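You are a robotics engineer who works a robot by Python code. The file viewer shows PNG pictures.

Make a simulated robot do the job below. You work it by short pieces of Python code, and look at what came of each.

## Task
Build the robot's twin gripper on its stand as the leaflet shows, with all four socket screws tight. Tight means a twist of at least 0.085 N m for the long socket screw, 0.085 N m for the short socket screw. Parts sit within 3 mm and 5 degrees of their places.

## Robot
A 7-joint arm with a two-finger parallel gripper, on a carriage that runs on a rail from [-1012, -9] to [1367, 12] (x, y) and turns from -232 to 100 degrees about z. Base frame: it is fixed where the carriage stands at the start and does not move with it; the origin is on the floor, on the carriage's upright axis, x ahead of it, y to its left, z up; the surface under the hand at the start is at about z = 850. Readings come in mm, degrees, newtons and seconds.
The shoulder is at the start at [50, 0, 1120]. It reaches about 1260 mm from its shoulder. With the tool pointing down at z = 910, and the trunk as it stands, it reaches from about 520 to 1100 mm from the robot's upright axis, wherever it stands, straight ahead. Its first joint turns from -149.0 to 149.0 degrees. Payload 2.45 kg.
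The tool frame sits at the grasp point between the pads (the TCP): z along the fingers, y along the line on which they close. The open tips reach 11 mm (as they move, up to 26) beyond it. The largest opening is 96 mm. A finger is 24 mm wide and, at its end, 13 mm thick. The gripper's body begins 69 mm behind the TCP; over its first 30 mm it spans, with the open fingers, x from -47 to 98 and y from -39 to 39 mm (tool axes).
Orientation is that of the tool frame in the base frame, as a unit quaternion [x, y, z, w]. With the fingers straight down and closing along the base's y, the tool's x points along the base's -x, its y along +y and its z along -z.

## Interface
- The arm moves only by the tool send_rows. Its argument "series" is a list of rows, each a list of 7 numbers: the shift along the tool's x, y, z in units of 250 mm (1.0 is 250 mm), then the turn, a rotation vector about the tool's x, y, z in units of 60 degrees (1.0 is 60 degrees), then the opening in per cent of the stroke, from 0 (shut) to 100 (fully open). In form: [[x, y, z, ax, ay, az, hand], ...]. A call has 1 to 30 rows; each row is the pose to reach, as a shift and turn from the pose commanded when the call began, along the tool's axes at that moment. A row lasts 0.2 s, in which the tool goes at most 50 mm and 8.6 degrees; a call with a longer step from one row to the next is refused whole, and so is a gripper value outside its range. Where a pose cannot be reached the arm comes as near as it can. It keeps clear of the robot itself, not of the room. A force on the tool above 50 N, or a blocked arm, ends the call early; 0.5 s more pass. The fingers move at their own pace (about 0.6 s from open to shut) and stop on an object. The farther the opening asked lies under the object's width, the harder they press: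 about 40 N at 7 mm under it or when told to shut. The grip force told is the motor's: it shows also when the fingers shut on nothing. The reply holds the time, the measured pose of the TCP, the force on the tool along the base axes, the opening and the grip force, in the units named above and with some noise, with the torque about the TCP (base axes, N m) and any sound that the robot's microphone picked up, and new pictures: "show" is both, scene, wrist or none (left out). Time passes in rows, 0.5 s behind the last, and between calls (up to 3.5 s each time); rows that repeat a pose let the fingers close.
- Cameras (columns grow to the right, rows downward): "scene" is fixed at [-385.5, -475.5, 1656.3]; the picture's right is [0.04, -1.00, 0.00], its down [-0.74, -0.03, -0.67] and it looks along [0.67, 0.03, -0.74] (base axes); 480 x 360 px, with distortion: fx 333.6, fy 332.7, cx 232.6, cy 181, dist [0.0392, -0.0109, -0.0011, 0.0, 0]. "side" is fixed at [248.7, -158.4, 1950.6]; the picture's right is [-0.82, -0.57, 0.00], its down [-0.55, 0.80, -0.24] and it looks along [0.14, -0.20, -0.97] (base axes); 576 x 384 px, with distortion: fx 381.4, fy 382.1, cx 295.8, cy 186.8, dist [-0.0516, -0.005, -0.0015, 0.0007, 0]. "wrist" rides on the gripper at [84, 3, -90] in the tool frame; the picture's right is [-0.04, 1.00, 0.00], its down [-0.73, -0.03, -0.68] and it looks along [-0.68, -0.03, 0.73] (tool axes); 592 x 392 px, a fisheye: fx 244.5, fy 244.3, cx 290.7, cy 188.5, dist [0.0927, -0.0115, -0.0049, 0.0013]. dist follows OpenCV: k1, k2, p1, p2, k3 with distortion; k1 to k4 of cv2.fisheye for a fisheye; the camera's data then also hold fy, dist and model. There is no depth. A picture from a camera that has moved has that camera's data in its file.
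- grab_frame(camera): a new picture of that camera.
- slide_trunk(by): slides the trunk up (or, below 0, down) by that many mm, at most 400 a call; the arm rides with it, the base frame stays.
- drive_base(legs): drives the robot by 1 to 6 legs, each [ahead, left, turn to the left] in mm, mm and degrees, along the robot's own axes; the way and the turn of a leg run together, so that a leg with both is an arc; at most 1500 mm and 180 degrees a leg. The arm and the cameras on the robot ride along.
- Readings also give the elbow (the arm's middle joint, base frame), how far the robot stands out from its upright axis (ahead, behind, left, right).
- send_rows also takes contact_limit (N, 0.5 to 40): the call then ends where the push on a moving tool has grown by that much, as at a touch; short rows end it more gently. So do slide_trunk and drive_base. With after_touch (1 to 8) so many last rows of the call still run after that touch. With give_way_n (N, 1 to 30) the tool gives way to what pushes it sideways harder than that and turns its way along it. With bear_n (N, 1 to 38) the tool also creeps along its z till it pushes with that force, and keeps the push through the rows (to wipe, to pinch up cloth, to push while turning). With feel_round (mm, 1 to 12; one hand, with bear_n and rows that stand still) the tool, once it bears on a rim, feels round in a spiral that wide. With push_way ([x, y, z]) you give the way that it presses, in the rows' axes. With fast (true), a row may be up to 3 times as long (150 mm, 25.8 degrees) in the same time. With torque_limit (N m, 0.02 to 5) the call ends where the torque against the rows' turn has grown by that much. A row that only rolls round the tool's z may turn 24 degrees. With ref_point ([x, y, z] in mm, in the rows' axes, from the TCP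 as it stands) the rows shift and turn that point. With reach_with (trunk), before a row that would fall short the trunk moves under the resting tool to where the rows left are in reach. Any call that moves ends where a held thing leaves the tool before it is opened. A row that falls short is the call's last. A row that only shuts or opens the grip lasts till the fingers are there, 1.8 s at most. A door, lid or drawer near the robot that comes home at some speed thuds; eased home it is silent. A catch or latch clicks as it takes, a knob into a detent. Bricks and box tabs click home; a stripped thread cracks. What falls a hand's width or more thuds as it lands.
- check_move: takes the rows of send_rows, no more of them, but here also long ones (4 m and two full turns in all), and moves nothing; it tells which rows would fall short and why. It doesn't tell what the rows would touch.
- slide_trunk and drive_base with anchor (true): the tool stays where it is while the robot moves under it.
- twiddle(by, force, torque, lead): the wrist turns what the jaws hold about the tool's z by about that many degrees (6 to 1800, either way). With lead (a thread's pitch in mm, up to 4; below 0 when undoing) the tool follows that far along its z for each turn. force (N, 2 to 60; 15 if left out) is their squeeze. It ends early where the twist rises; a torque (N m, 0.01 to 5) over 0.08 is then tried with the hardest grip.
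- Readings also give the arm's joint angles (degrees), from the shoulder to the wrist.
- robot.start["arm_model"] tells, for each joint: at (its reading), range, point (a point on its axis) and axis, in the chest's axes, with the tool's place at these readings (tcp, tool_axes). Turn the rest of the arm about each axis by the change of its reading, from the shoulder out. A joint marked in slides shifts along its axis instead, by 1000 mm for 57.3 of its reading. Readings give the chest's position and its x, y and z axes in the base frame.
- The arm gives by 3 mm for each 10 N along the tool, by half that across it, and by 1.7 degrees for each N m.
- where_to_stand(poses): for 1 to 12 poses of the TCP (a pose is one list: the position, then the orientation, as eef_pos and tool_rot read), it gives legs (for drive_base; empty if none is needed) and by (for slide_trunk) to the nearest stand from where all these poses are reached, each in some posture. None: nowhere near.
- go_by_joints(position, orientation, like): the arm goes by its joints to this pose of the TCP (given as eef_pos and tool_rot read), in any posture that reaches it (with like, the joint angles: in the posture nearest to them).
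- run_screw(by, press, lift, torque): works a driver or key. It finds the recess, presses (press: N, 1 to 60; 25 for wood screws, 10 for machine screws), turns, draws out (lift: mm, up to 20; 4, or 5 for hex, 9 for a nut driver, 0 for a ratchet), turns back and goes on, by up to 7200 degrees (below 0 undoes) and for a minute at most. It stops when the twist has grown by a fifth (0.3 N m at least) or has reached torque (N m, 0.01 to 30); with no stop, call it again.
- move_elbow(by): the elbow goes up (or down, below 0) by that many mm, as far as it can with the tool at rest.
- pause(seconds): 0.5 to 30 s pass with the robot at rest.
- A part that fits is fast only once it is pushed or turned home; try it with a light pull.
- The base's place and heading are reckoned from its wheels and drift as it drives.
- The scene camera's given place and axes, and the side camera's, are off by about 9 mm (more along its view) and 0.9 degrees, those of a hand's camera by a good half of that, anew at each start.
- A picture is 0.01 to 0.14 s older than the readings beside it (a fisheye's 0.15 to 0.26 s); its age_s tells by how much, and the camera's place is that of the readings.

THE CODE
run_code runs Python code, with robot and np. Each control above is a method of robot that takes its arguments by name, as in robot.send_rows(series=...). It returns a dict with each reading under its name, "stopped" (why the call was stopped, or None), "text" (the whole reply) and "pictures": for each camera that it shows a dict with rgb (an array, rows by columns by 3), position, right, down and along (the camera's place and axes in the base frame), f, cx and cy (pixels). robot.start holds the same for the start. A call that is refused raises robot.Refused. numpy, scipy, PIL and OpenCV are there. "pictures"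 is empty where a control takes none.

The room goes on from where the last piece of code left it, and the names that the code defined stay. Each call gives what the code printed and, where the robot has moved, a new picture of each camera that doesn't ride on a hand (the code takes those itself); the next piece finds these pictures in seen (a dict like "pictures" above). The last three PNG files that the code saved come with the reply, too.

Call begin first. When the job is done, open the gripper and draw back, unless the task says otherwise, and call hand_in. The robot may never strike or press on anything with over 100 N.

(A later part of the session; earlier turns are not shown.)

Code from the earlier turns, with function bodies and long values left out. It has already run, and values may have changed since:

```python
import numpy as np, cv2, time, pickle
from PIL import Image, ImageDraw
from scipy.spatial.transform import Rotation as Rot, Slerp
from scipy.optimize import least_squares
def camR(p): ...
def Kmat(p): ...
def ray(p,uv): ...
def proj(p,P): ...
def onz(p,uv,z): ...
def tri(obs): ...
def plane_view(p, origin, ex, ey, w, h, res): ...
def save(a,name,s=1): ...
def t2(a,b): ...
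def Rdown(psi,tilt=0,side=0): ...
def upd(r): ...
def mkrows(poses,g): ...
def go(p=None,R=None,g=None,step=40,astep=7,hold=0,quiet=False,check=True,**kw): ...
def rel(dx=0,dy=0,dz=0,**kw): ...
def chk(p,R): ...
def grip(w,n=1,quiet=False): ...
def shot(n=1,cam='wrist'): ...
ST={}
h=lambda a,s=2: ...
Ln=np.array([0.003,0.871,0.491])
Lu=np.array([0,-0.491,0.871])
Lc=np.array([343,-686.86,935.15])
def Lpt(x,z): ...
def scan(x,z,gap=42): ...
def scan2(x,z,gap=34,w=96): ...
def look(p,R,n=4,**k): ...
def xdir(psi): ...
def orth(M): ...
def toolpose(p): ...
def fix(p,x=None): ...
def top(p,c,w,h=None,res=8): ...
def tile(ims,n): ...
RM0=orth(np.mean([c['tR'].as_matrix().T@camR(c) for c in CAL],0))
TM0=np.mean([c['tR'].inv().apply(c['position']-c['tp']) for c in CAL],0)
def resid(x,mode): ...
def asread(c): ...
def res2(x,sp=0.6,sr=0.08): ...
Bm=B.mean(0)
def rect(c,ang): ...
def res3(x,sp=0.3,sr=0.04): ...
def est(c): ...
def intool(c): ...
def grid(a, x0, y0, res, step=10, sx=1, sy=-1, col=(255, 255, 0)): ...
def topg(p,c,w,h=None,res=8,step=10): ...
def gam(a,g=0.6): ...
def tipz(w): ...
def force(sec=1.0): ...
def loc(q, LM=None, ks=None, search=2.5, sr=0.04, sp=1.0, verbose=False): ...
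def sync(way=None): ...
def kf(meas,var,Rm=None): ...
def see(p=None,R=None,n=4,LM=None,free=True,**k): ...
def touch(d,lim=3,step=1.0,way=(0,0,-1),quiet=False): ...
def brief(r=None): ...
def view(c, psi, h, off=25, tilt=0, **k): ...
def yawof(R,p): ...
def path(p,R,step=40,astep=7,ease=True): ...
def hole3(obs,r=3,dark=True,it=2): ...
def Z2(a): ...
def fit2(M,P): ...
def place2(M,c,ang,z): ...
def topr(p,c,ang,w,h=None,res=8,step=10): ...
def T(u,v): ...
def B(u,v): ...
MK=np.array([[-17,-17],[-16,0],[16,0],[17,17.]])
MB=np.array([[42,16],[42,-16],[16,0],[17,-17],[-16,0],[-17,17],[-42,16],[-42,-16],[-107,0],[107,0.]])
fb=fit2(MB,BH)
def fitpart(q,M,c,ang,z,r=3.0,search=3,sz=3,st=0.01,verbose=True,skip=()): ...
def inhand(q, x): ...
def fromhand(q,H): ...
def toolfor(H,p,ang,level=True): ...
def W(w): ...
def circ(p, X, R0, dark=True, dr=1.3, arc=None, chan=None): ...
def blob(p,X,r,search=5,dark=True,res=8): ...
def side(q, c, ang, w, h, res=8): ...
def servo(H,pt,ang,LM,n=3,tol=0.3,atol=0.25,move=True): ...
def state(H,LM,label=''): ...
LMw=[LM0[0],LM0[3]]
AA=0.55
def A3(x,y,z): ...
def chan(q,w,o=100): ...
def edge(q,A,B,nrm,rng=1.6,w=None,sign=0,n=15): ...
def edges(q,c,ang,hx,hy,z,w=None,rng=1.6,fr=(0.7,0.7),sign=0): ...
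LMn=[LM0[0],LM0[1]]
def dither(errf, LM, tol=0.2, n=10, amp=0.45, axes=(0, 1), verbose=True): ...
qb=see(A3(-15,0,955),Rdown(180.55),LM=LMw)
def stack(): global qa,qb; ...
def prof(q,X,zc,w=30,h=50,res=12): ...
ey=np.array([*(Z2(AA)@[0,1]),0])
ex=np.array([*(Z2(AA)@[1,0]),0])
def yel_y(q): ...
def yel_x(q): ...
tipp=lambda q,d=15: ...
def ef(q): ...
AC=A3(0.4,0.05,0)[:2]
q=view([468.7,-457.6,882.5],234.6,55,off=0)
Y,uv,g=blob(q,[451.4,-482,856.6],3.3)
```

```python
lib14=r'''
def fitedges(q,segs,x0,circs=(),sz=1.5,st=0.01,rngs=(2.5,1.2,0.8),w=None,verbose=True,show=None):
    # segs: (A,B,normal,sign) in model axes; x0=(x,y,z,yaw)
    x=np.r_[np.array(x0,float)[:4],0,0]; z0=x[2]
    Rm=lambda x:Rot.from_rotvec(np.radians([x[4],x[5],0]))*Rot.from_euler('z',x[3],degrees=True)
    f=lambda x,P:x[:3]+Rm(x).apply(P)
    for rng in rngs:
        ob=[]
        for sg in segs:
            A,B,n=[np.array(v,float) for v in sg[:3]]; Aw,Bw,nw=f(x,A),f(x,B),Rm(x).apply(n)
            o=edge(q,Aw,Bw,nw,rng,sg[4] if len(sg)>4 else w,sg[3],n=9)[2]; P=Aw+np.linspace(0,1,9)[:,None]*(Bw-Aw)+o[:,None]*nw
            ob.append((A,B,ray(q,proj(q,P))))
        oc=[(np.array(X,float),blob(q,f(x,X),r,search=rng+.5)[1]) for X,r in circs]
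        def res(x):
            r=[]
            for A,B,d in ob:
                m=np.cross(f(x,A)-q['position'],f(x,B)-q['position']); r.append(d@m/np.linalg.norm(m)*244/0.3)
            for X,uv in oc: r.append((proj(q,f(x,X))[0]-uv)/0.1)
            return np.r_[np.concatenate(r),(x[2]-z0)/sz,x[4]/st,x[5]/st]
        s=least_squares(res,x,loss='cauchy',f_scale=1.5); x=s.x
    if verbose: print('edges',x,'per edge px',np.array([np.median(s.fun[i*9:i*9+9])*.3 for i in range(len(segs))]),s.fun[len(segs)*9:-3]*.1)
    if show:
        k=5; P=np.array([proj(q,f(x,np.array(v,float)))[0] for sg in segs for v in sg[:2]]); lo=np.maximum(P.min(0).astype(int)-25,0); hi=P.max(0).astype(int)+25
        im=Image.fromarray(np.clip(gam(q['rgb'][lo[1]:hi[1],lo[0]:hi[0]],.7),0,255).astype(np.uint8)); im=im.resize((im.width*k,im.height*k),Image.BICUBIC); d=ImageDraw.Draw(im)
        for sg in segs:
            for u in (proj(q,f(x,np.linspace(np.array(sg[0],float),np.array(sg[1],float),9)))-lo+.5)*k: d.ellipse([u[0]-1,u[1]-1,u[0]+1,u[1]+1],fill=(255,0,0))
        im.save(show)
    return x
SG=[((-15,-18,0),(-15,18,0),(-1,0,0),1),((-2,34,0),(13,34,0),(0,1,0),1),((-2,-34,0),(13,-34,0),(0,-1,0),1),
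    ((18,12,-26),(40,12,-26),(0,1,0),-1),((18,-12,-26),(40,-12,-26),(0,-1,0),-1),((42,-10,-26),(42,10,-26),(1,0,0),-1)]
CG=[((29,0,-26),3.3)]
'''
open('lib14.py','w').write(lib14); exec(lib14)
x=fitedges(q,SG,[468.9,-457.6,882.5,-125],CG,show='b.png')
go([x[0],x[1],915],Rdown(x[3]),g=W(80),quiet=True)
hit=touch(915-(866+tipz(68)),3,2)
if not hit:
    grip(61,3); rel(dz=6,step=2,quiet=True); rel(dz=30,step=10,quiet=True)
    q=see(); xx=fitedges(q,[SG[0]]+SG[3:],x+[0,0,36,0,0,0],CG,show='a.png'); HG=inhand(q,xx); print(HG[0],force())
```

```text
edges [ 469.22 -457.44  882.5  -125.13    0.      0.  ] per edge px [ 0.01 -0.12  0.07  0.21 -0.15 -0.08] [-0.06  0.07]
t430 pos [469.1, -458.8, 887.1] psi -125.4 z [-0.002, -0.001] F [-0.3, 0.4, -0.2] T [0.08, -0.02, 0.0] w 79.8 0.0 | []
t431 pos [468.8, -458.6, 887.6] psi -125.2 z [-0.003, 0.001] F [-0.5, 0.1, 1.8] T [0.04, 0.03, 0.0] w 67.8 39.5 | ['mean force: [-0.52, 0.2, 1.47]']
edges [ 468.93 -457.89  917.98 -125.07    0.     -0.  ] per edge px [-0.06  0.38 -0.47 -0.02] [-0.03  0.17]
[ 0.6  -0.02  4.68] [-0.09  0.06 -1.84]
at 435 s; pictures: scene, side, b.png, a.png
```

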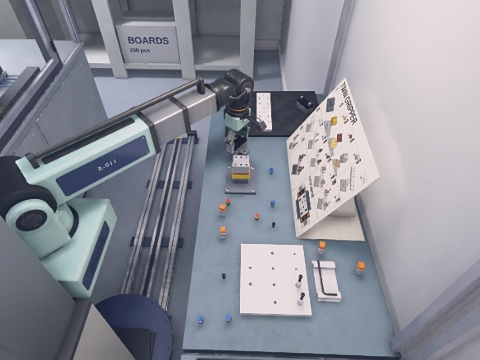

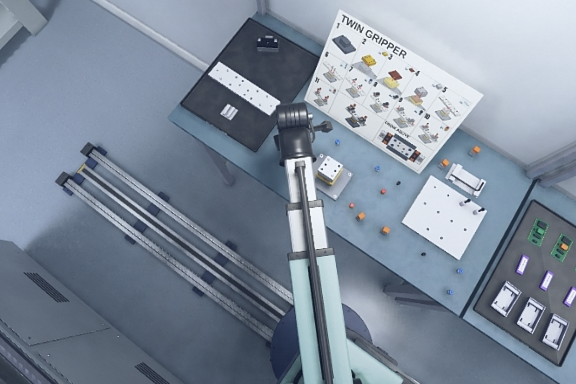

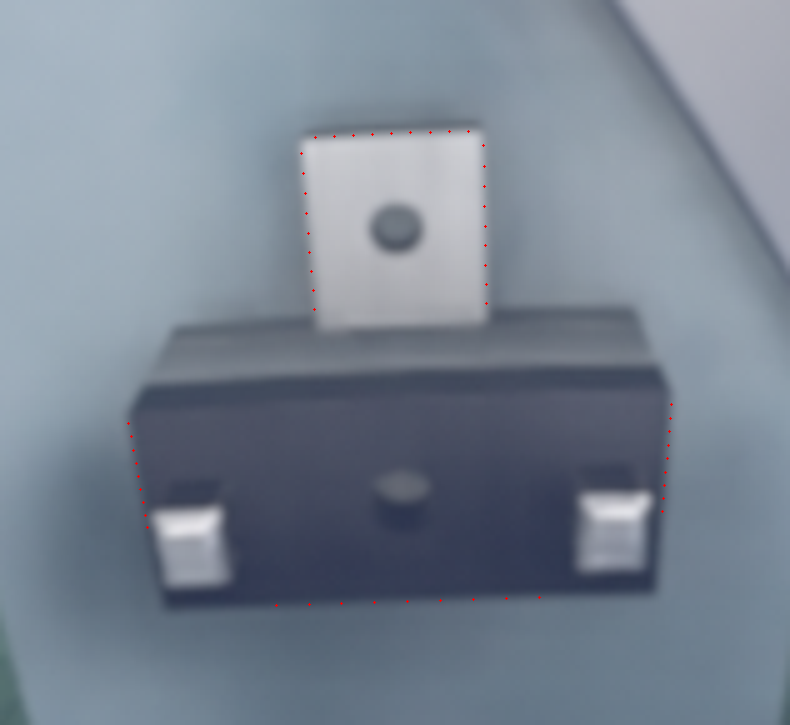

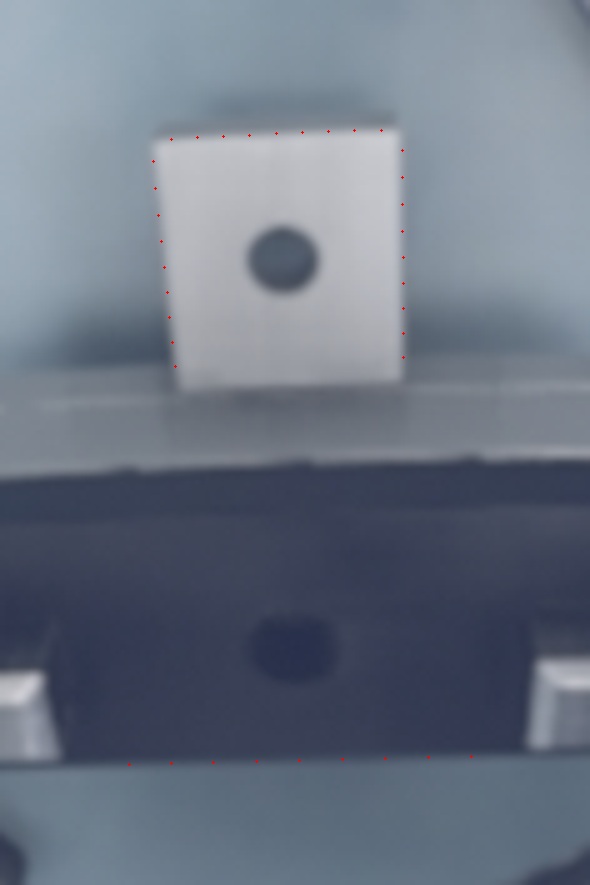

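```python
go([500,-480,950],quiet=True,step=20)
go([528,-515,950],Rdown(0),quiet=True)
go([528,-515,895],quiet=True,step=15,hold=1)
touch(12,3.5,0.8); print(force()); grip(84,3); rel(dz=55,quiet=True,step=15)
q=see(); G1=fitedges(q,SG,[528.6,-515,882.5,0],CG)
go([640,-540,965],Rdown(90),quiet=True)
q=view([727.8,-555.8,865],180,70,off=0,g=W(72))
x=fitpart(q,MB,fb[0],fb[1],865,r=[4,4,3.3,3.3,3.3,3.3,4,4,3,3])
save(q['rgb'],'a.png',2)
```

```text
t450 pos [527.6, -515.4, 888.6] psi 0.0 z [-0.002, 0.002] F [0.4, -1.0, -2.0] T [-0.03, 0.02, 0.03] w 67.8 40.5 | ["stopped in row 15: the force on the tool changed by as much as was asked; the commanded pose now lies on the row's line, as far along as the tool got"]
[ 0.07  0.16 -1.04]
t452 pos [528.4, -515.0, 887.0] psi 0.0 z [-0.002, -0.0] F [-0.7, 0.7, -0.9] T [-0.01, 0.0, -0.02] w 83.5 0.1 | ['mean force: [-0.06, 0.1, -0.07]']
edges [ 527.92 -516.17  883.3     0.28    0.      0.  ] per edge px [ 0.12 -0.01  0.07 -0.13  0.07 -0.07] [ 0.04 -0.07]
part [ 726.98 -556.05  865.63   -0.46    0.     -0.  ] n 9 rms px 0.06
at 461 s; pictures: scene, side, a.png
```

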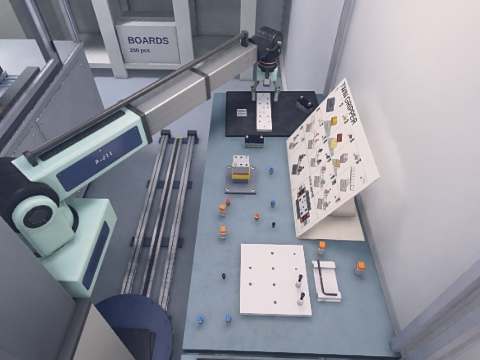

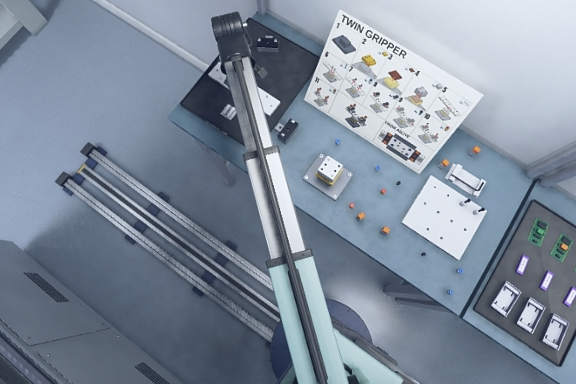

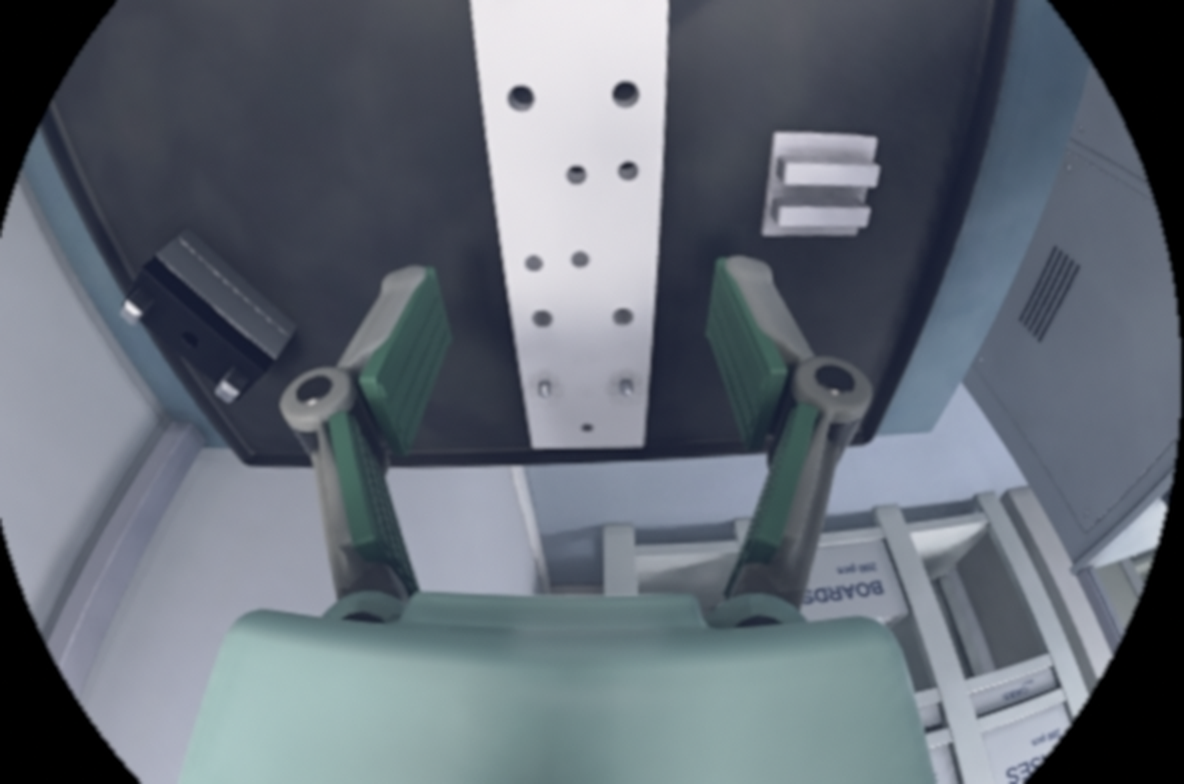

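```python
XB=x.copy()
go([600,-520,1000],Rdown(180),quiet=True,g=W(56)); go(A3(0,0,1000),Rdown(180+AA),quiet=True)
qref=see(A3(0,0,980),LM=LMw,n=6); print(qref['fit']); xk=fitpart(qref,MK,AC,AA,941.3,r=3.3,sz=.5); print(xk[:2]-AC)
save(qref['rgb'],'a.png',2)
```

```text
(2, array([ 0.61, -0.79, -0.19, -0.  , -0.  ,  0.01]), np.float64(0.015587519103223682))
part [ 352.51 -471.78  941.29    0.67    0.      0.  ] n 4 rms px 0.03
[0.13 0.03]
at 467 s; pictures: scene, side, a.png
```

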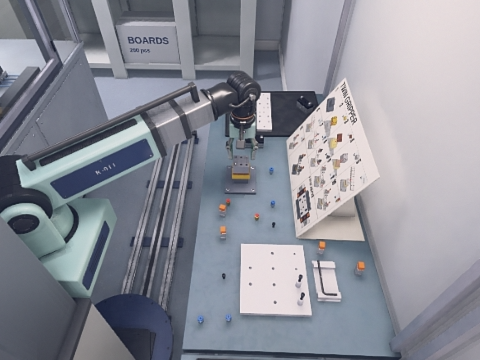

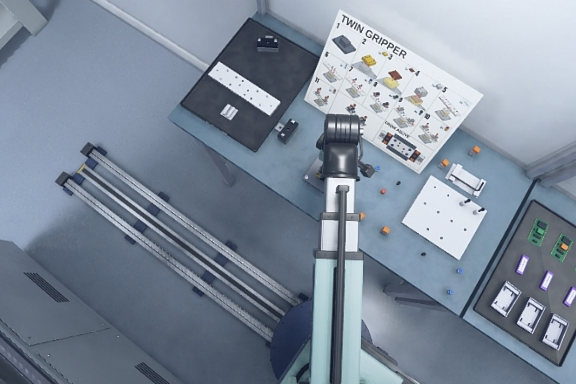

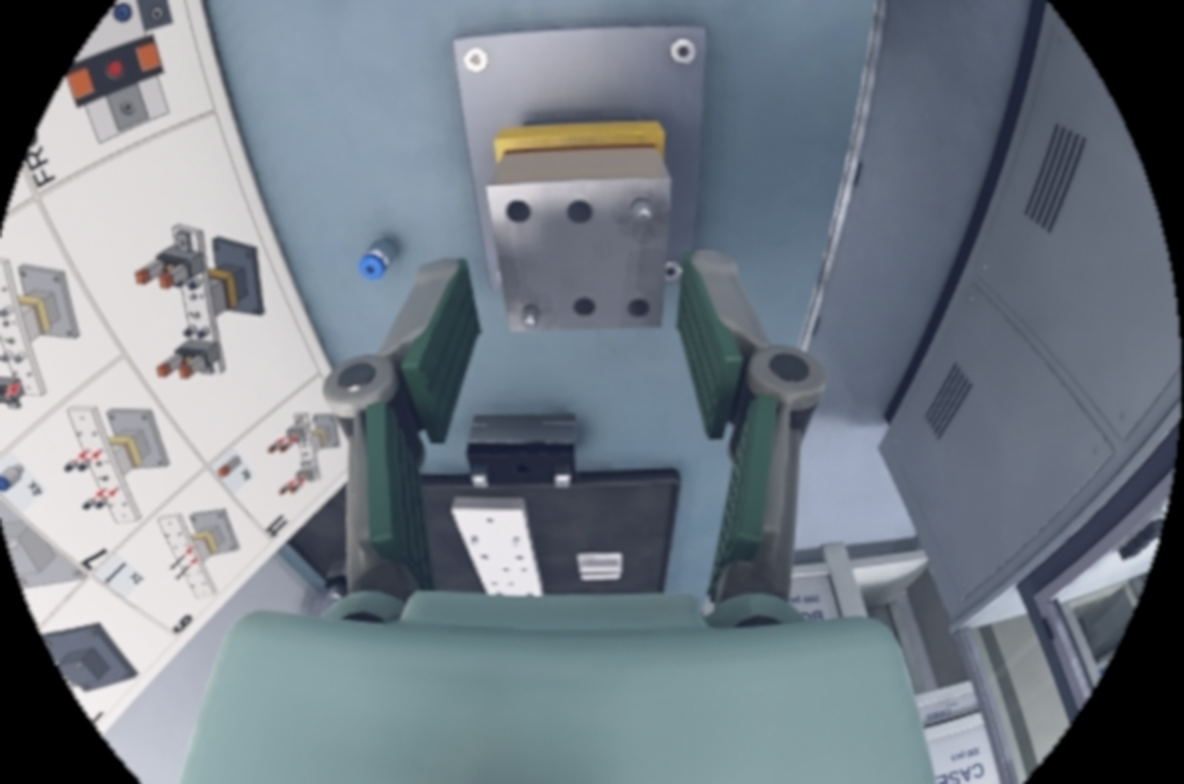

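```python
lib15=r'''
def patch(q,c,ex,ey,w,res): 
    a=plane_view(q,c,ex,ey,w,w,res).mean(2).astype(np.float32); return a-cv2.GaussianBlur(a,(0,0),3*res)
def pmatch(q,ref,c,ex,ey,w=24,s=4,res=4):
    t=patch(ref,c,ex,ey,w+2*s,res)[s*res:-s*res,s*res:-s*res]; a=patch(q,c,ex,ey,w+2*s,res); m=cv2.matchTemplate(a,t,cv2.TM_CCOEFF_NORMED)
    j,i=np.unravel_index(m.argmax(),m.shape)
    if not(0<i<m.shape[1]-1 and 0<j<m.shape[0]-1): return None,0
    di=(m[j,i-1]-m[j,i+1])/(2*(m[j,i-1]-2*m[j,i]+m[j,i+1])); dj=(m[j-1,i]-m[j+1,i])/(2*(m[j-1,i]-2*m[j,i]+m[j+1,i]))
    return np.array(c)+np.array(ex)*((i+di)/res-s)+np.array(ey)*((j+dj)/res-s),m[j,i]
_loc=loc if '_loc' not in globals() else _loc
def loc(q,LM=None,**k):
    if not isinstance(LM,dict): return _loc(q,LM,**k)
    ob=[]
    for c,ex,ey,w in LM['pat']:
        Y,m=pmatch(q,LM['ref'],c,ex,ey,w)
        if m>0.85: ob.append((c,proj(q,Y)[0]))
    if not ob: return q
    tp,Rt=toolpose(q)
    def mk(x):
        R2=Rot.from_rotvec(np.radians(x[3:])).as_matrix()@Rt; z=dict(q); z['raw']=(tp+x[:3]+R2@TM0,R2@RM0); return fix(z)
    f=lambda x:np.r_[(proj(mk(x),[o[0] for o in ob])-[o[1] for o in ob]).ravel()/0.07,x[:3]/1.,x[3:]/0.03]
    s=least_squares(f,np.zeros(6),loss='soft_l1',f_scale=2); z=mk(s.x); z['fit']=(len(ob),s.x,np.sqrt(np.mean(s.fun[:-6]**2))*.07); return z
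'''
open('lib15.py','w').write(lib15); exec(lib15)
def onplane(q,uv,d):
    r=ray(q,uv)[0]; t=((Lc+Ln*d-q['position'])@Ln)/(r@Ln); return q['position']+r*t
UV=[h(u) for u in [(118,72),(128,112),(185,262),(190,352),(238,280),(90,455),(135,435),(300,450),(190,545),(35,300)]]
PAT=[]
for uv in UV:
    best=[]
    for d in np.arange(-5,25,1.):
        c=onplane(qref,uv,d); a=patch(qref,c,[1,0,0],Lu,24,3); b=patch(qb,c,[1,0,0],Lu,24,3); best.append((np.corrcoef(a.ravel(),b.ravel())[0,1],d))
    print(np.round(max(best),2),end=' '); PAT.append(max(best)[1])
dL=np.median(PAT); print(dL)
PAT=[(onplane(qref,uv,dL),np.array([1.,0,0]),Lu,24) for uv in UV]+[(onz(qref,h((373,266)),876),np.array([1.,0,0]),np.array([0,1.,0]),12)]
LMr={'ref':qref,'pat':PAT}
z=loc(qb,LMr); print(z['fit'])
for d in [(0,0,-6),(3,2,0)]:
    q=see(ST['p']+d,LM=LMw); z=loc(q,LMr); print(z['fit'])
go([500,-520,1000],Rdown(180),quiet=True,g=W(70))
q=see([XB[0],XB[1],915],Rdown(XB[3]+180)); RB=[4,4,3.3,3.3,3.3,3.3,4,4,3,3]
x=fitpart(q,MB,XB,XB[3],865.5,r=RB)
q=see([x[0],x[1],895],Rdown(x[3]+180)); x=fitpart(q,MB,x,x[3],865.5,r=RB); print(inhand(q,x)[0])
save(q['rgb'],'a.png',2)
```

```text
[0.99 4.  ] [0.98 4.  ] [0.96 5.  ] [0.97 6.  ] [0.94 3.  ] [0.92 5.  ] [0.91 1.  ] [0.93 7.  ] [0.9 4. ] [ 0.74 -3.  ] 4.0
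(9, array([ 0.01, -0.09, -0.7 , -0.  ,  0.01,  0.01]), np.float64(0.03360025920796068))
(10, array([ 0.02,  0.17, -0.14,  0.02, -0.04, -0.01]), np.float64(0.04306662118112902))
(10, array([ 0.07,  0.16, -0.3 ,  0.01, -0.06, -0.01]), np.float64(0.05173745670138301))
pose off by [-2.4   4.43 -0.65]
part [ 727.7  -555.63  865.66   -0.36   -0.     -0.  ] n 9 rms px 0.06
part [ 729.09 -556.61  865.06   -0.39    0.     -0.  ] n 9 rms px 0.05
[-3.23 -2.86 30.16]
at 474 s; pictures: scene, side, a.png
```

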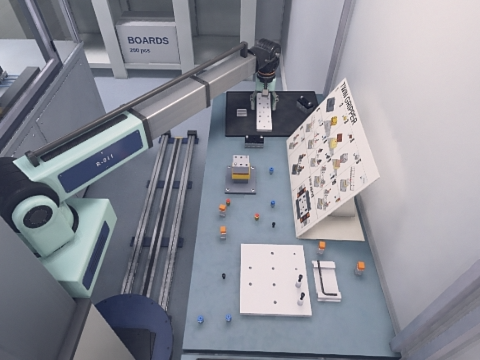

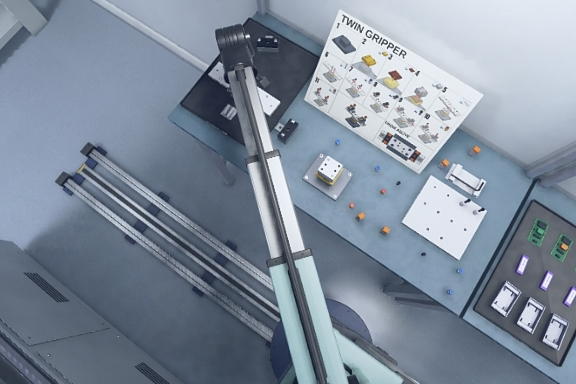

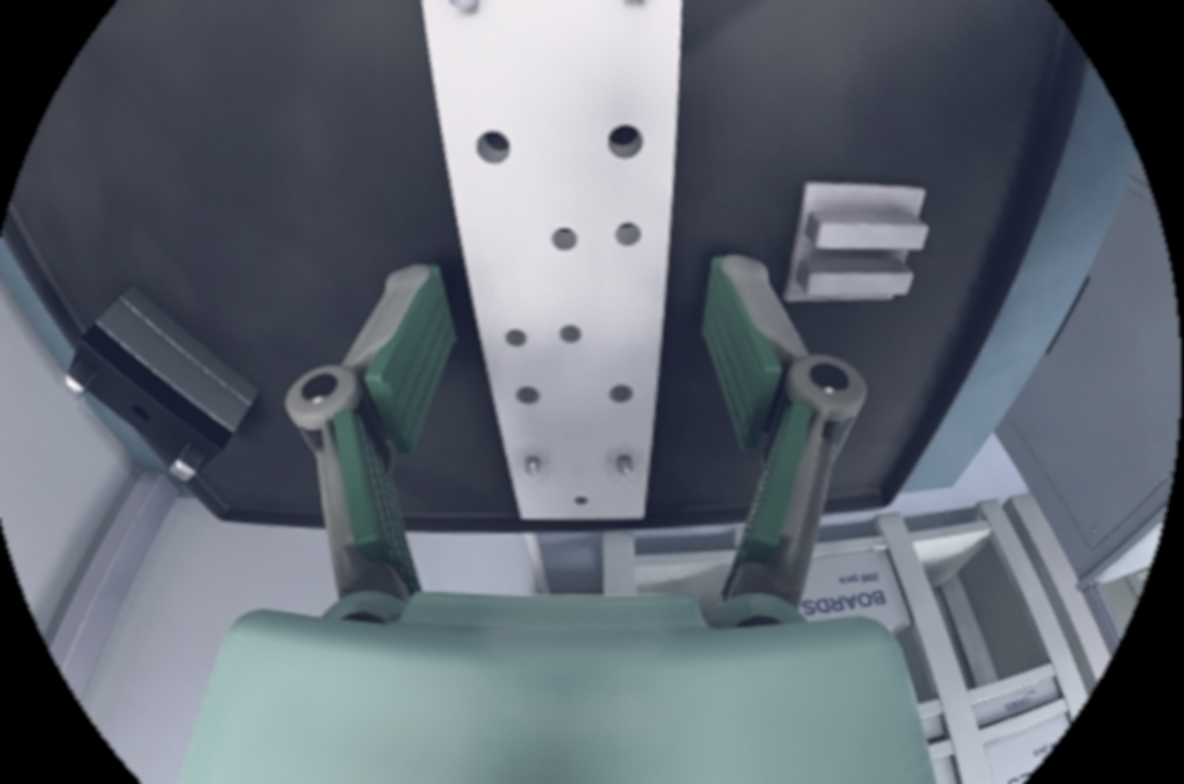

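```python
lib16=r'''
def kf(meas,var,Rm=None):
    d=np.linalg.norm(ST['p']-ST.get('lastk',np.zeros(3)))+np.degrees((ST['R'].inv()*ST.get('lastR',ST['R'])).magnitude())
    if d<1.2 and var>=ST.get('lastv',0): return
    ST['P']=ST['P']+(0.006*min(d,500))**2+0.01
    if np.linalg.norm(meas-ST['p'])>3: ST['P']=ST['P']+9
    if np.linalg.norm(meas-ST['p'])>6: print('pose off by',meas-ST['p'])
    K=ST['P']/(ST['P']+var); ST['p']=ST['p']+K*(meas-ST['p']); ST['P']=ST['P']*(1-K)
    if Rm is not None:
        ST['PR']+=0.0002; k=ST['PR']/(ST['PR']+0.02); ST['R']=ST['R']*Rot.from_rotvec(k*(ST['R'].inv()*Rm).as_rotvec()); ST['PR']*=1-k
    ST['lastk']=ST['p'].copy(); ST['lastR']=ST['R']; ST['lastv']=var
def see(p=None,R=None,n=4,LM=None,free=True,**k):
    if p is not None or R is not None: go(p,R,hold=1,quiet=True,**k)
    upd(robot.pause(seconds=0.5)); c=shot(n); tp2,Rt=toolpose(c)
    m=0.6*c['tp']+0.4*(tp2-Bm); t=m
    if free:
        d=np.linalg.norm(ST['p']-ST.get('lastk',np.zeros(3))); v=ST['P']+0.15+(0.006*d)**2; w=0.25/(0.25+v)
        if np.linalg.norm(m-ST['p'])<3: t=w*ST['p']+(1-w)*m
    q=dict(c); q['raw']=(t+Rt@TM0,Rt@RM0); q=fix(q)
    if LM is not None:
        q=loc(q,LM)
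        if 'fit' in q and q['fit'][0]>=2 and q['fit'][2]<0.3:
            if free: kf(q['tp'],0.15,Rot.from_matrix(Rt))
            return q
    if free: kf(m,0.4,Rot.from_matrix(Rt))
    return q
def trim(q,X,d=None,dz=0):
    # shift the command so that the tool's axis meets X (as seen in q)
    X=np.array(X[:3],float); d=q['tp'][2]-X[2] if d is None else d; e=X-(q['tp']+q['Rt']@[0,0,d]); go(ST['p']+[e[0],e[1],dz],hold=1,quiet=True); return e[:2]
'''
open('lib16.py','w').write(lib16); exec(lib16)
print(np.degrees((ST['R'].inv()*ST['mR']).as_rotvec()))
print(trim(q,x)); q=see(); x=fitpart(q,MB,x,x[3],865.5,r=RB); print(inhand(q,x)[0]); trim(q,x)
dz=(q['tp'][2]-x[2])-(tipz(56)-9.0); print(dz)
hit=touch(dz,3,1.5)
if not hit:
    grip(48,3); rel(dz=6,step=2,quiet=True); rel(dz=40,step=10,quiet=True)
    q=see(); xx=fitpart(q,MB,x,x[3],865.5+46,r=RB,st=2); HB=inhand(q,xx); print(HB[0],force(),ST['r']['wrist_torque'],np.degrees(Rot.from_matrix(HB[1]@np.diag([-1,1,-1.])).as_rotvec()))
    save(q['rgb'],'a.png',2); save(side(q,xx[:3]+[0,-28,-5],-90,70,40,10),'b.png') if False else None
```

```text
[-0.11 -0.01 -0.23]
[ 3.22 -2.87]
part [ 728.31 -556.27  865.14   -0.36    0.     -0.  ] n 9 rms px 0.07
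[ 1.05 -0.08 30.1 ]
15.902318880776136
t479 pos [728.4, -557.9, 879.1] psi 179.9 z [0.0, 0.002] F [-0.7, -0.6, -0.1] T [0.01, 0.02, 0.03] w 69.7 0.0 | []
t480 pos [728.3, -557.6, 879.4] psi 179.9 z [0.0, 0.002] F [-0.4, 1.4, 0.4] T [0.11, -0.04, 0.03] w 56.1 33.1 | ['mean force: [-0.45, 0.81, 0.71]']
part [ 726.57 -555.58  911.12   -0.22   -0.07   -0.04] n 9 rms px 0.05
[ 1.84 -0.03 13.58] [ 0.04 -0.07 -2.16] [0.0, -0.02, 0.01] [ 0.15 -0.12  0.04]
at 484 s; pictures: scene, side, a.png
```

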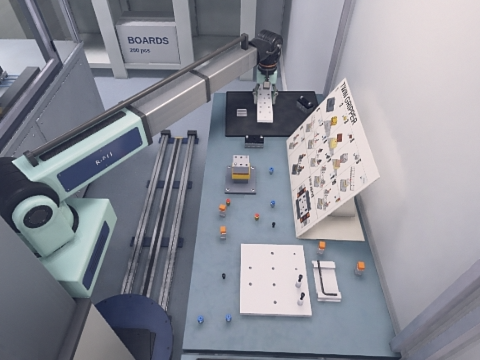

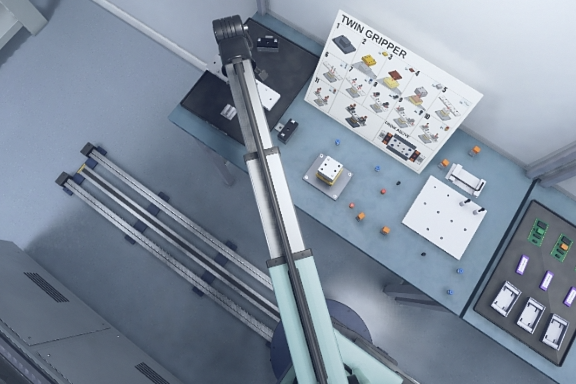

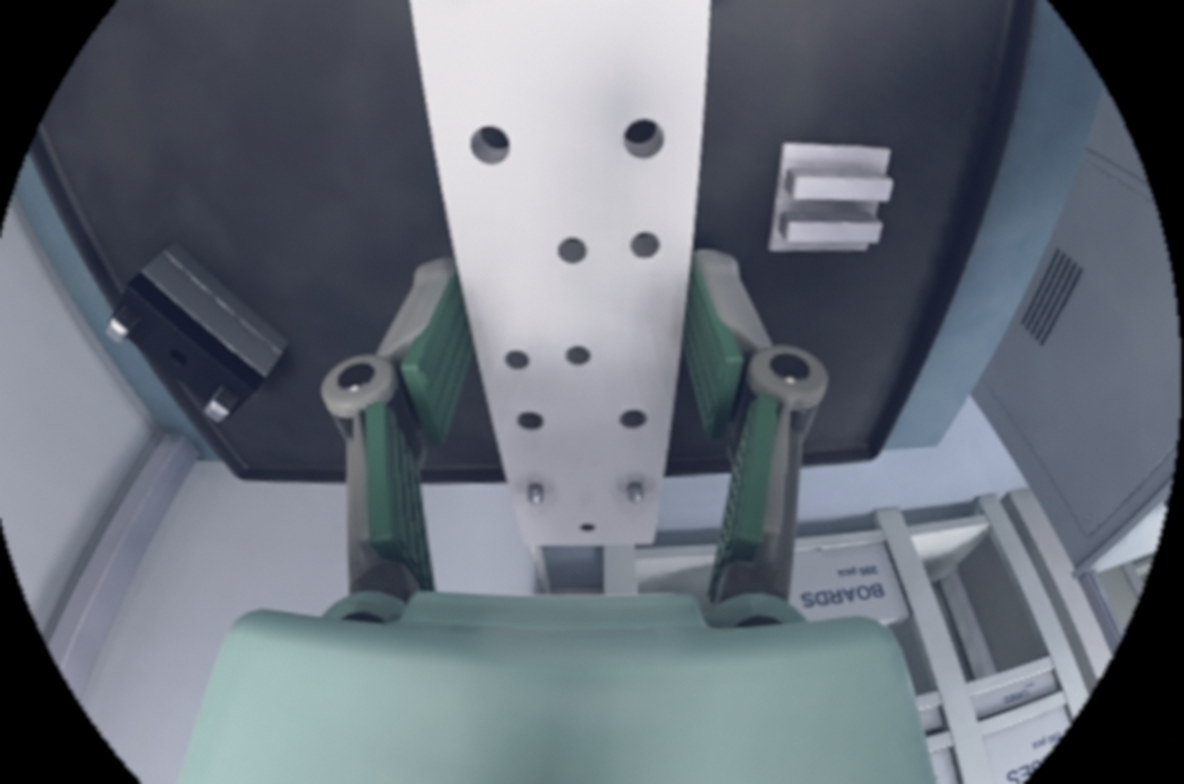

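```python
AC=xk[:2]-np.array([0.1,0]); AA=0.62
go([727,-556,1000],quiet=True,step=25)
p,R=toolfor(HB,A3(0,0,986),AA); go(p,R,quiet=True,step=30); see()
q=servo(HB,A3(0,0,966.5),AA,LMr,n=3,atol=0.2)
xx=fitpart(q,MB,AC,AA,q['tp'][2]-13.6,r=RB,st=2); HB=inhand(q,xx); print(HB[0])
q=dither(lambda q:A3(0,0,966)-fromhand(q,HB)[0],LMr,tol=0.5,n=6)
hit=touch(18,4,0.8)
q=state(HB,LMr); print(fromhand(q,HB)[0]-A3(0,0,953.3))
save(q['rgb'],'a.png',2)
```

```text
servo err [ 1.49 -0.27  1.03] -0.18 fit 10 0.04
servo err [-0.73 -0.27  0.93] -0.20 fit 10 0.05
servo err [ 0.3  -0.21 -0.02] 0.31 fit 11 0.06
part [ 351.93 -471.62  966.86    0.38   -0.15    0.19] n 9 rms px 0.59
[ 2.02 -0.08 13.23]
dither [ 0.4  -0.15 -0.93]
t499 pos [355.5, -471.9, 967.0] psi -179.7 z [-0.002, 0.002] F [0.5, -0.2, -2.5] T [0.04, 0.0, -0.01] w 56.1 33.1 | ["stopped in row 21: the force on the tool changed by as much as was asked; the commanded pose now lies on the row's line, as far along as the tool got"]
 part [ 352.82 -470.79  954.02] rel stand [1.06 0.89] ang 0.41 F [-0.19  0.08 -2.65] T [0.02, 0.03, 0.01] cmd [ 354.08 -471.85  967.  ] w 56.1 n 9
[0.41 0.99 0.72]
at 500 s; pictures: scene, side, a.png
```

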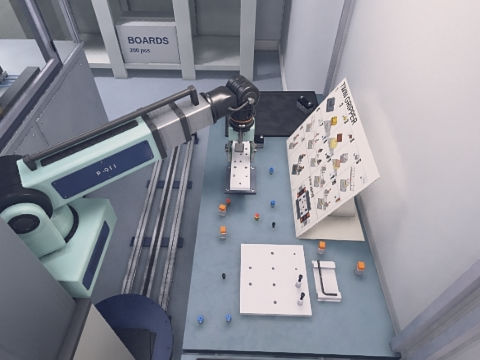

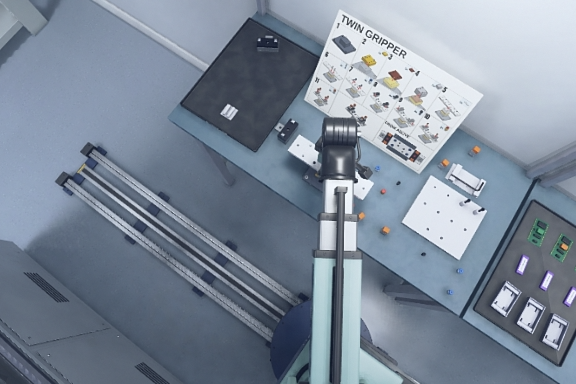

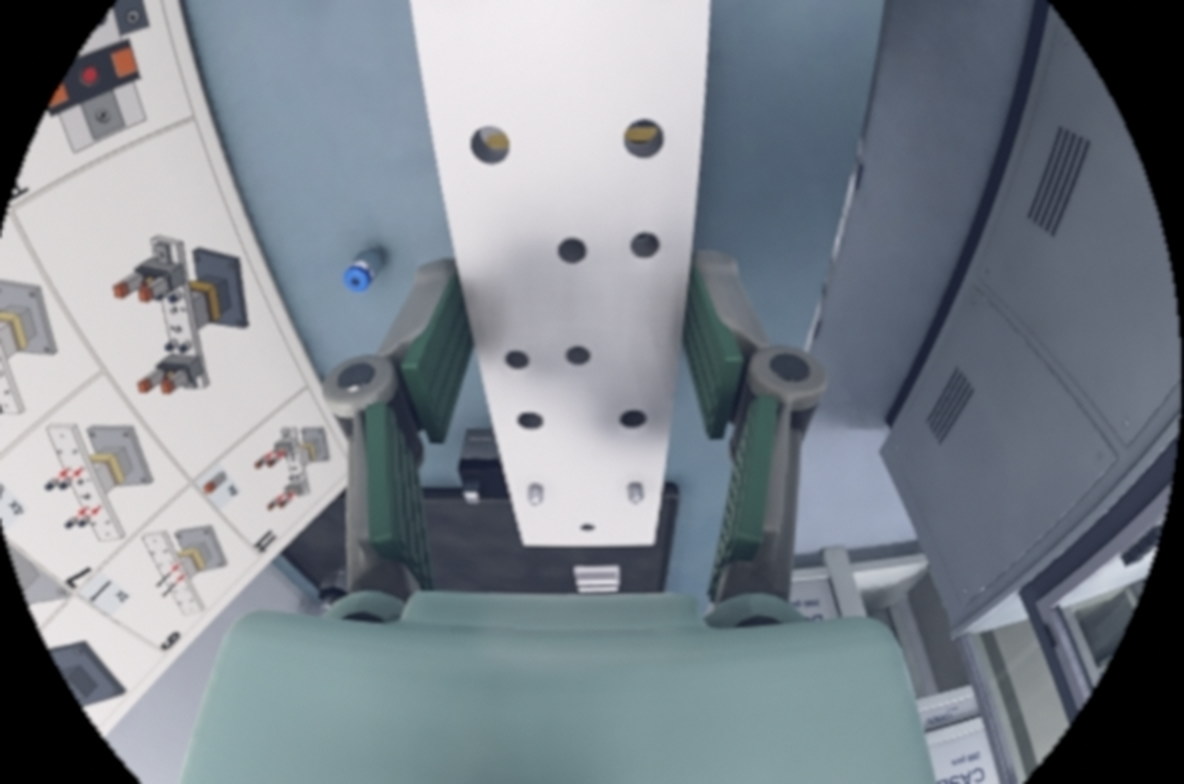

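```python
HB=(np.array([1.86,-0.04,13.55]),HB[1])
q=dither(lambda q:A3(0,0,954)-fromhand(q,HB)[0],LMr,tol=0.5,n=6,amp=0.2)
for i in range(3):
    rel(dz=-1.0,quiet=True,hold=1); q=state(HB,LMr); print(fromhand(q,HB)[0]-A3(0,0,953.3))
```

```text
dither [-0.57 -1.02  0.29]
dither [ 0.99  0.02 -0.04]
dither [-0.6   0.02  0.36]
dither [-0.01  0.05 -0.41]
 part [ 353.09 -471.9   953.51] rel stand [ 1.31 -0.22] ang 0.35 F [-0.51  0.02 -1.89] T [-0.02, 0.0, -0.01] cmd [ 353.49 -472.88  965.96] w 56.1 n 10
[ 0.68 -0.12  0.21]
 part [ 353.14 -471.97  953.15] rel stand [ 1.36 -0.29] ang 0.35 F [-0.25 -0.12  2.09] T [0.02, -0.03, 0.04] cmd [ 353.49 -472.88  964.96] w 56.1 n 9
[ 0.72 -0.19 -0.15]
 part [ 353.22 -471.88  953.05] rel stand [ 1.45 -0.2 ] ang 0.31 F [ 2.71 -0.23  8.53] T [0.05, -0.05, 0.03] cmd [ 353.49 -472.88  963.96] w 56.1 n 9
[ 0.81 -0.1  -0.25]
at 509 s; pictures: scene, side
```

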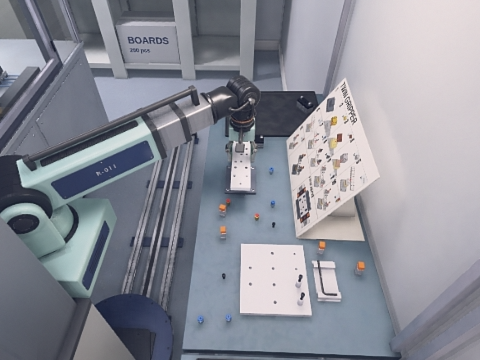

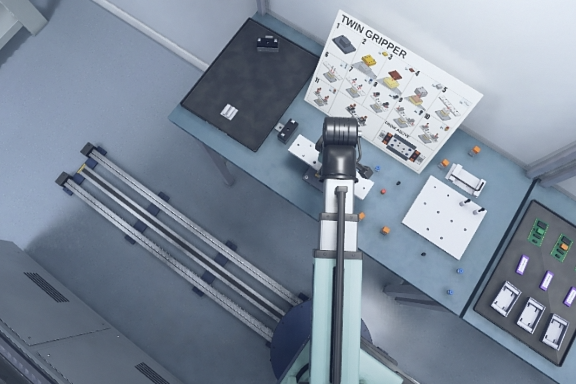

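```python
rel(dz=2.0,quiet=True,hold=1); rel(dx=-0.7,quiet=True,hold=1); q=state(HB,LMr); print(fromhand(q,HB)[0]-A3(0,0,953.3))
rel(dz=-1.0,quiet=True,hold=1); q=state(HB,LMr); print(fromhand(q,HB)[0]-A3(0,0,953.3))
grip(72,3); rel(dz=35,quiet=True,step=12)
qa=see(A3(0,55,985),Rdown(90+AA),LM=LMn); print(qa['fit'])
xb=fitpart(qa,MB,AC,AA,953.2,r=RB,sz=.5,st=.5); print(Z2(-AA)@(xb[:2]-AC),'yellow x',yel_x(qa))
save(qa['rgb'],'a.png',2); save(gam(side(qa,A3(0,25,920),90+AA,90,80,10),.8),'b.png')
```

```text
part [ 352.11 -471.89  953.19] rel stand [ 0.33 -0.2 ] ang 0.37 F [ 0.36  0.16 -0.05] T [0.02, -0.06, -0.01] cmd [ 352.79 -472.88  965.96] w 56.1 n 10
[-0.31 -0.11 -0.11]
 part [ 352.08 -472.09  953.15] rel stand [ 0.3 -0.4] ang 0.42 F [0.29 2.34 2.82] T [0.04, -0.07, 0.0] cmd [ 352.79 -472.88  964.96] w 56.1 n 10
[-0.33 -0.31 -0.15]
t515 pos [354.8, -472.0, 968.3] psi -179.7 z [-0.002, -0.0] F [-0.3, -0.6, -0.4] T [0.02, 0.03, 0.04] w 71.5 0.1 | ['mean force: [0.05, -0.05, -0.76]']
(2, array([ 0.56, -0.43, -0.13, -0.  , -0.  , -0.  ]), np.float64(0.013012962359663316))
part [ 352.07 -472.05  953.65    0.35    0.12   -0.08] n 8 rms px 0.06
[-0.34 -0.27] yellow x -0.15000000000000013
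at 521 s; pictures: scene, side, a.png, b.png
```

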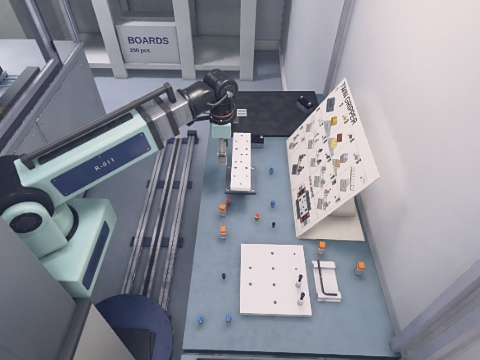

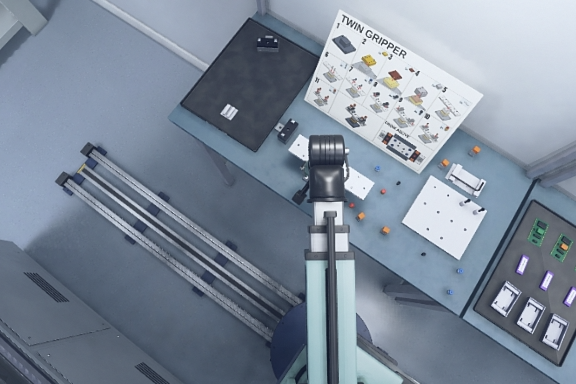

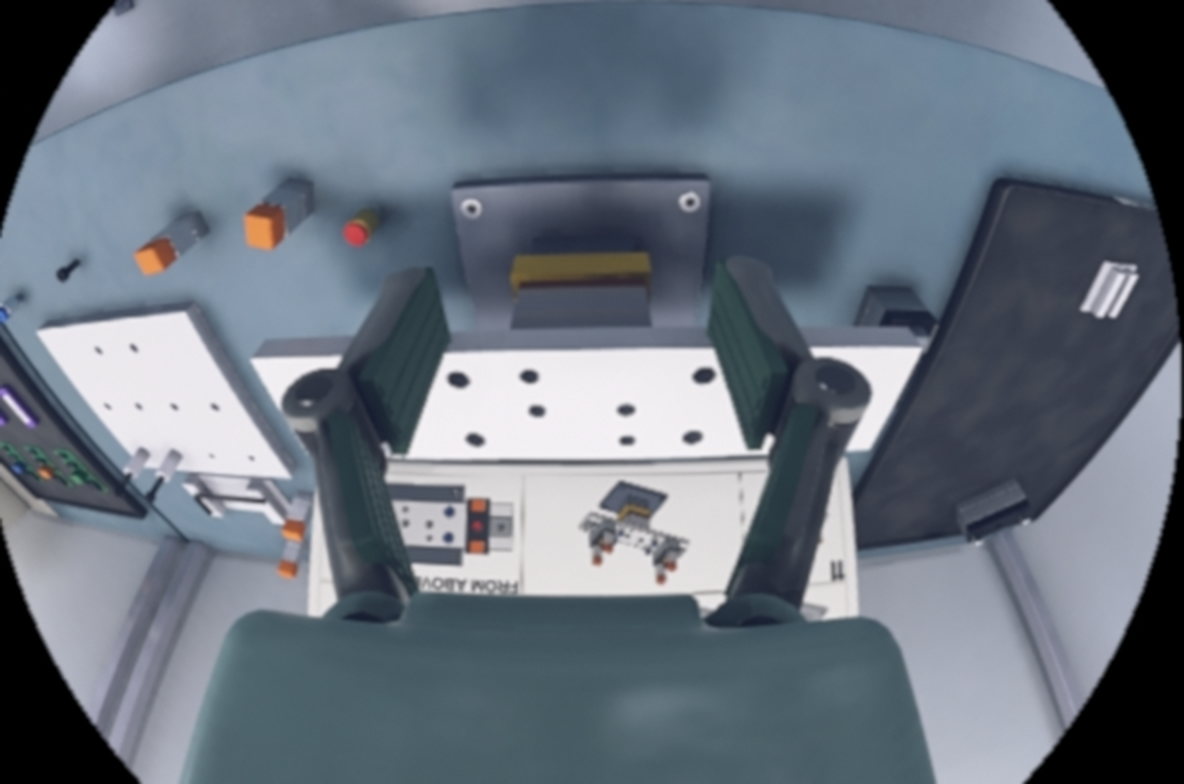

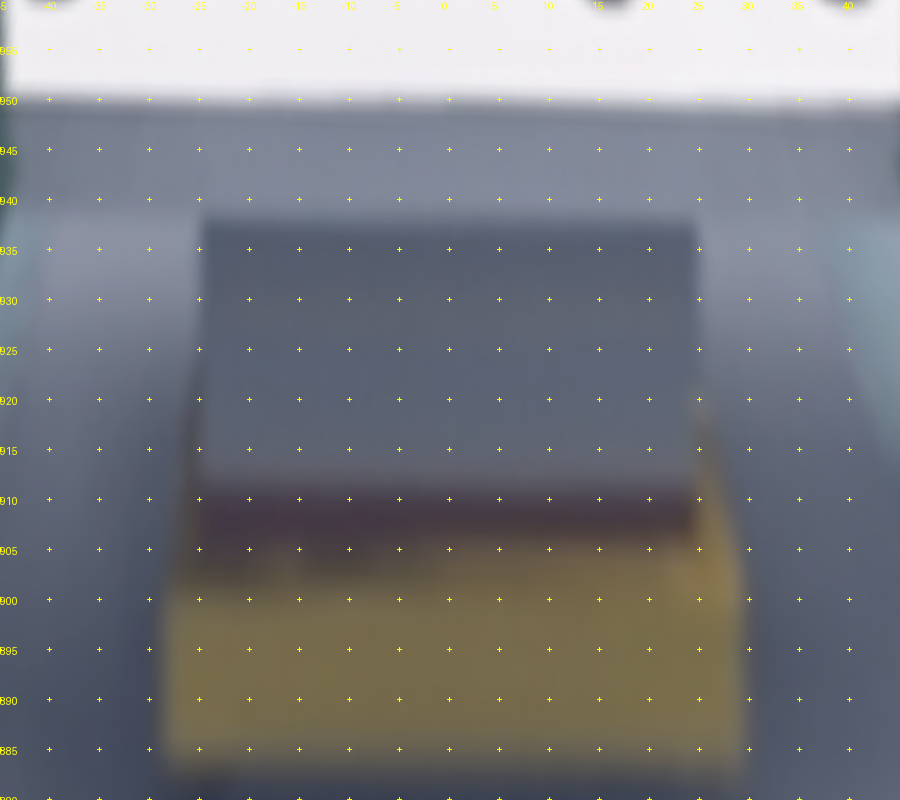

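```python
lib17=r'''
def lateral(q,X,z0,z1,R,w=None,dark=True,rng=2.0):
    # an upright cylinder of radius R near X between heights z0,z1: returns unit normal n, offset along it, width
    X=np.array(X,float); d=X[:2]-q['position'][:2]; d/=np.linalg.norm(d); n=np.array([-d[1],d[0],0]); o=0
    for r in (rng,1.0):
        e=[edge(q,np.array([X[0],X[1],z0])+n*(o+s*R),np.array([X[0],X[1],z1])+n*(o+s*R),s*n,r,w,0 if dark is None else (1 if dark else -1),n=9)[0] for s in (1,-1)]
        o+=(e[0]-e[1])/2
    return n[:2],o,2*R+e[0]+e[1]
def axis2(qs,X,z0,z1,R,**k):
    X=np.array(X,float)
    for it in range(2):
        L=[lateral(q,X,z0,z1,R,**k) for q in qs]; X[:2]+=np.linalg.lstsq(np.array([l[0] for l in L]),np.array([l[1] for l in L]),rcond=None)[0]
    return X,[round(l[2],2) for l in L]
def rimz(q,X,R,w=None,dark=True,near=False,rng=2.0):
    # height of a level disc's rim (its far side, or near side) on the upright axis through X
    X=np.array(X,float); d=X[:2]-q['position'][:2]; d/=np.linalg.norm(d); d=np.r_[d,0]*(-1 if near else 1); n=np.array([-d[1],d[0],0]); P=X+d*R*0.985
    o=edge(q,P-n*R*.25,P+n*R*.25,d,rng,w,0 if dark is None else (1 if dark else -1),n=5)[0]; r=ray(q,proj(q,P+d*o))[0]
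    t=((P-q['position'])@d)/(r@d); return q['position'][2]+t*r[2]
def crop(q,X,s=30,k=8,g=.7):
    u=np.round(proj(q,X)[0]).astype(int); a=cv2.getRectSubPix(q['rgb'].astype(np.float32),(2*s,2*s),(float(u[0]),float(u[1])))
    return gam(cv2.resize(a,None,fx=k,fy=k,interpolation=cv2.INTER_CUBIC),g)
'''
open('lib17.py','w').write(lib17); exec(lib17)
BC=xb[:2].copy(); BA=0.36; BZ=953.4
def B3(x,y,z=0): return np.array([*(BC+Z2(BA)@[x,y]),BZ+z])
go([250,-480,1020],Rdown(120),quiet=True,g=W(40))
X=np.array([-14,-625.6,914.5])
go([-14,-600,990],Rdown(90),quiet=True); see()
q1=see([X[0],X[1],955],Rdown(90)); q2=see([X[0],X[1],955],Rdown(180))
X,wd=axis2([q1,q2],X,909.5,913,4.7); print(X,wd,rimz(q1,X,4.75),rimz(q2,X,4.75))
print(axis2([q1,q2],X,891,900,2.8))
save(np.hstack([crop(q1,X,45),crop(q2,X,45)]),'a.png')
```

```text
[ -14.81 -625.63  914.5 ] [np.float64(9.3), np.float64(8.9)] 912.8956229395169 913.4459947167638
(array([ -14.43, -625.62,  914.5 ]), [np.float64(6.2), np.float64(5.5)])
at 531 s; pictures: scene, side, a.png
```

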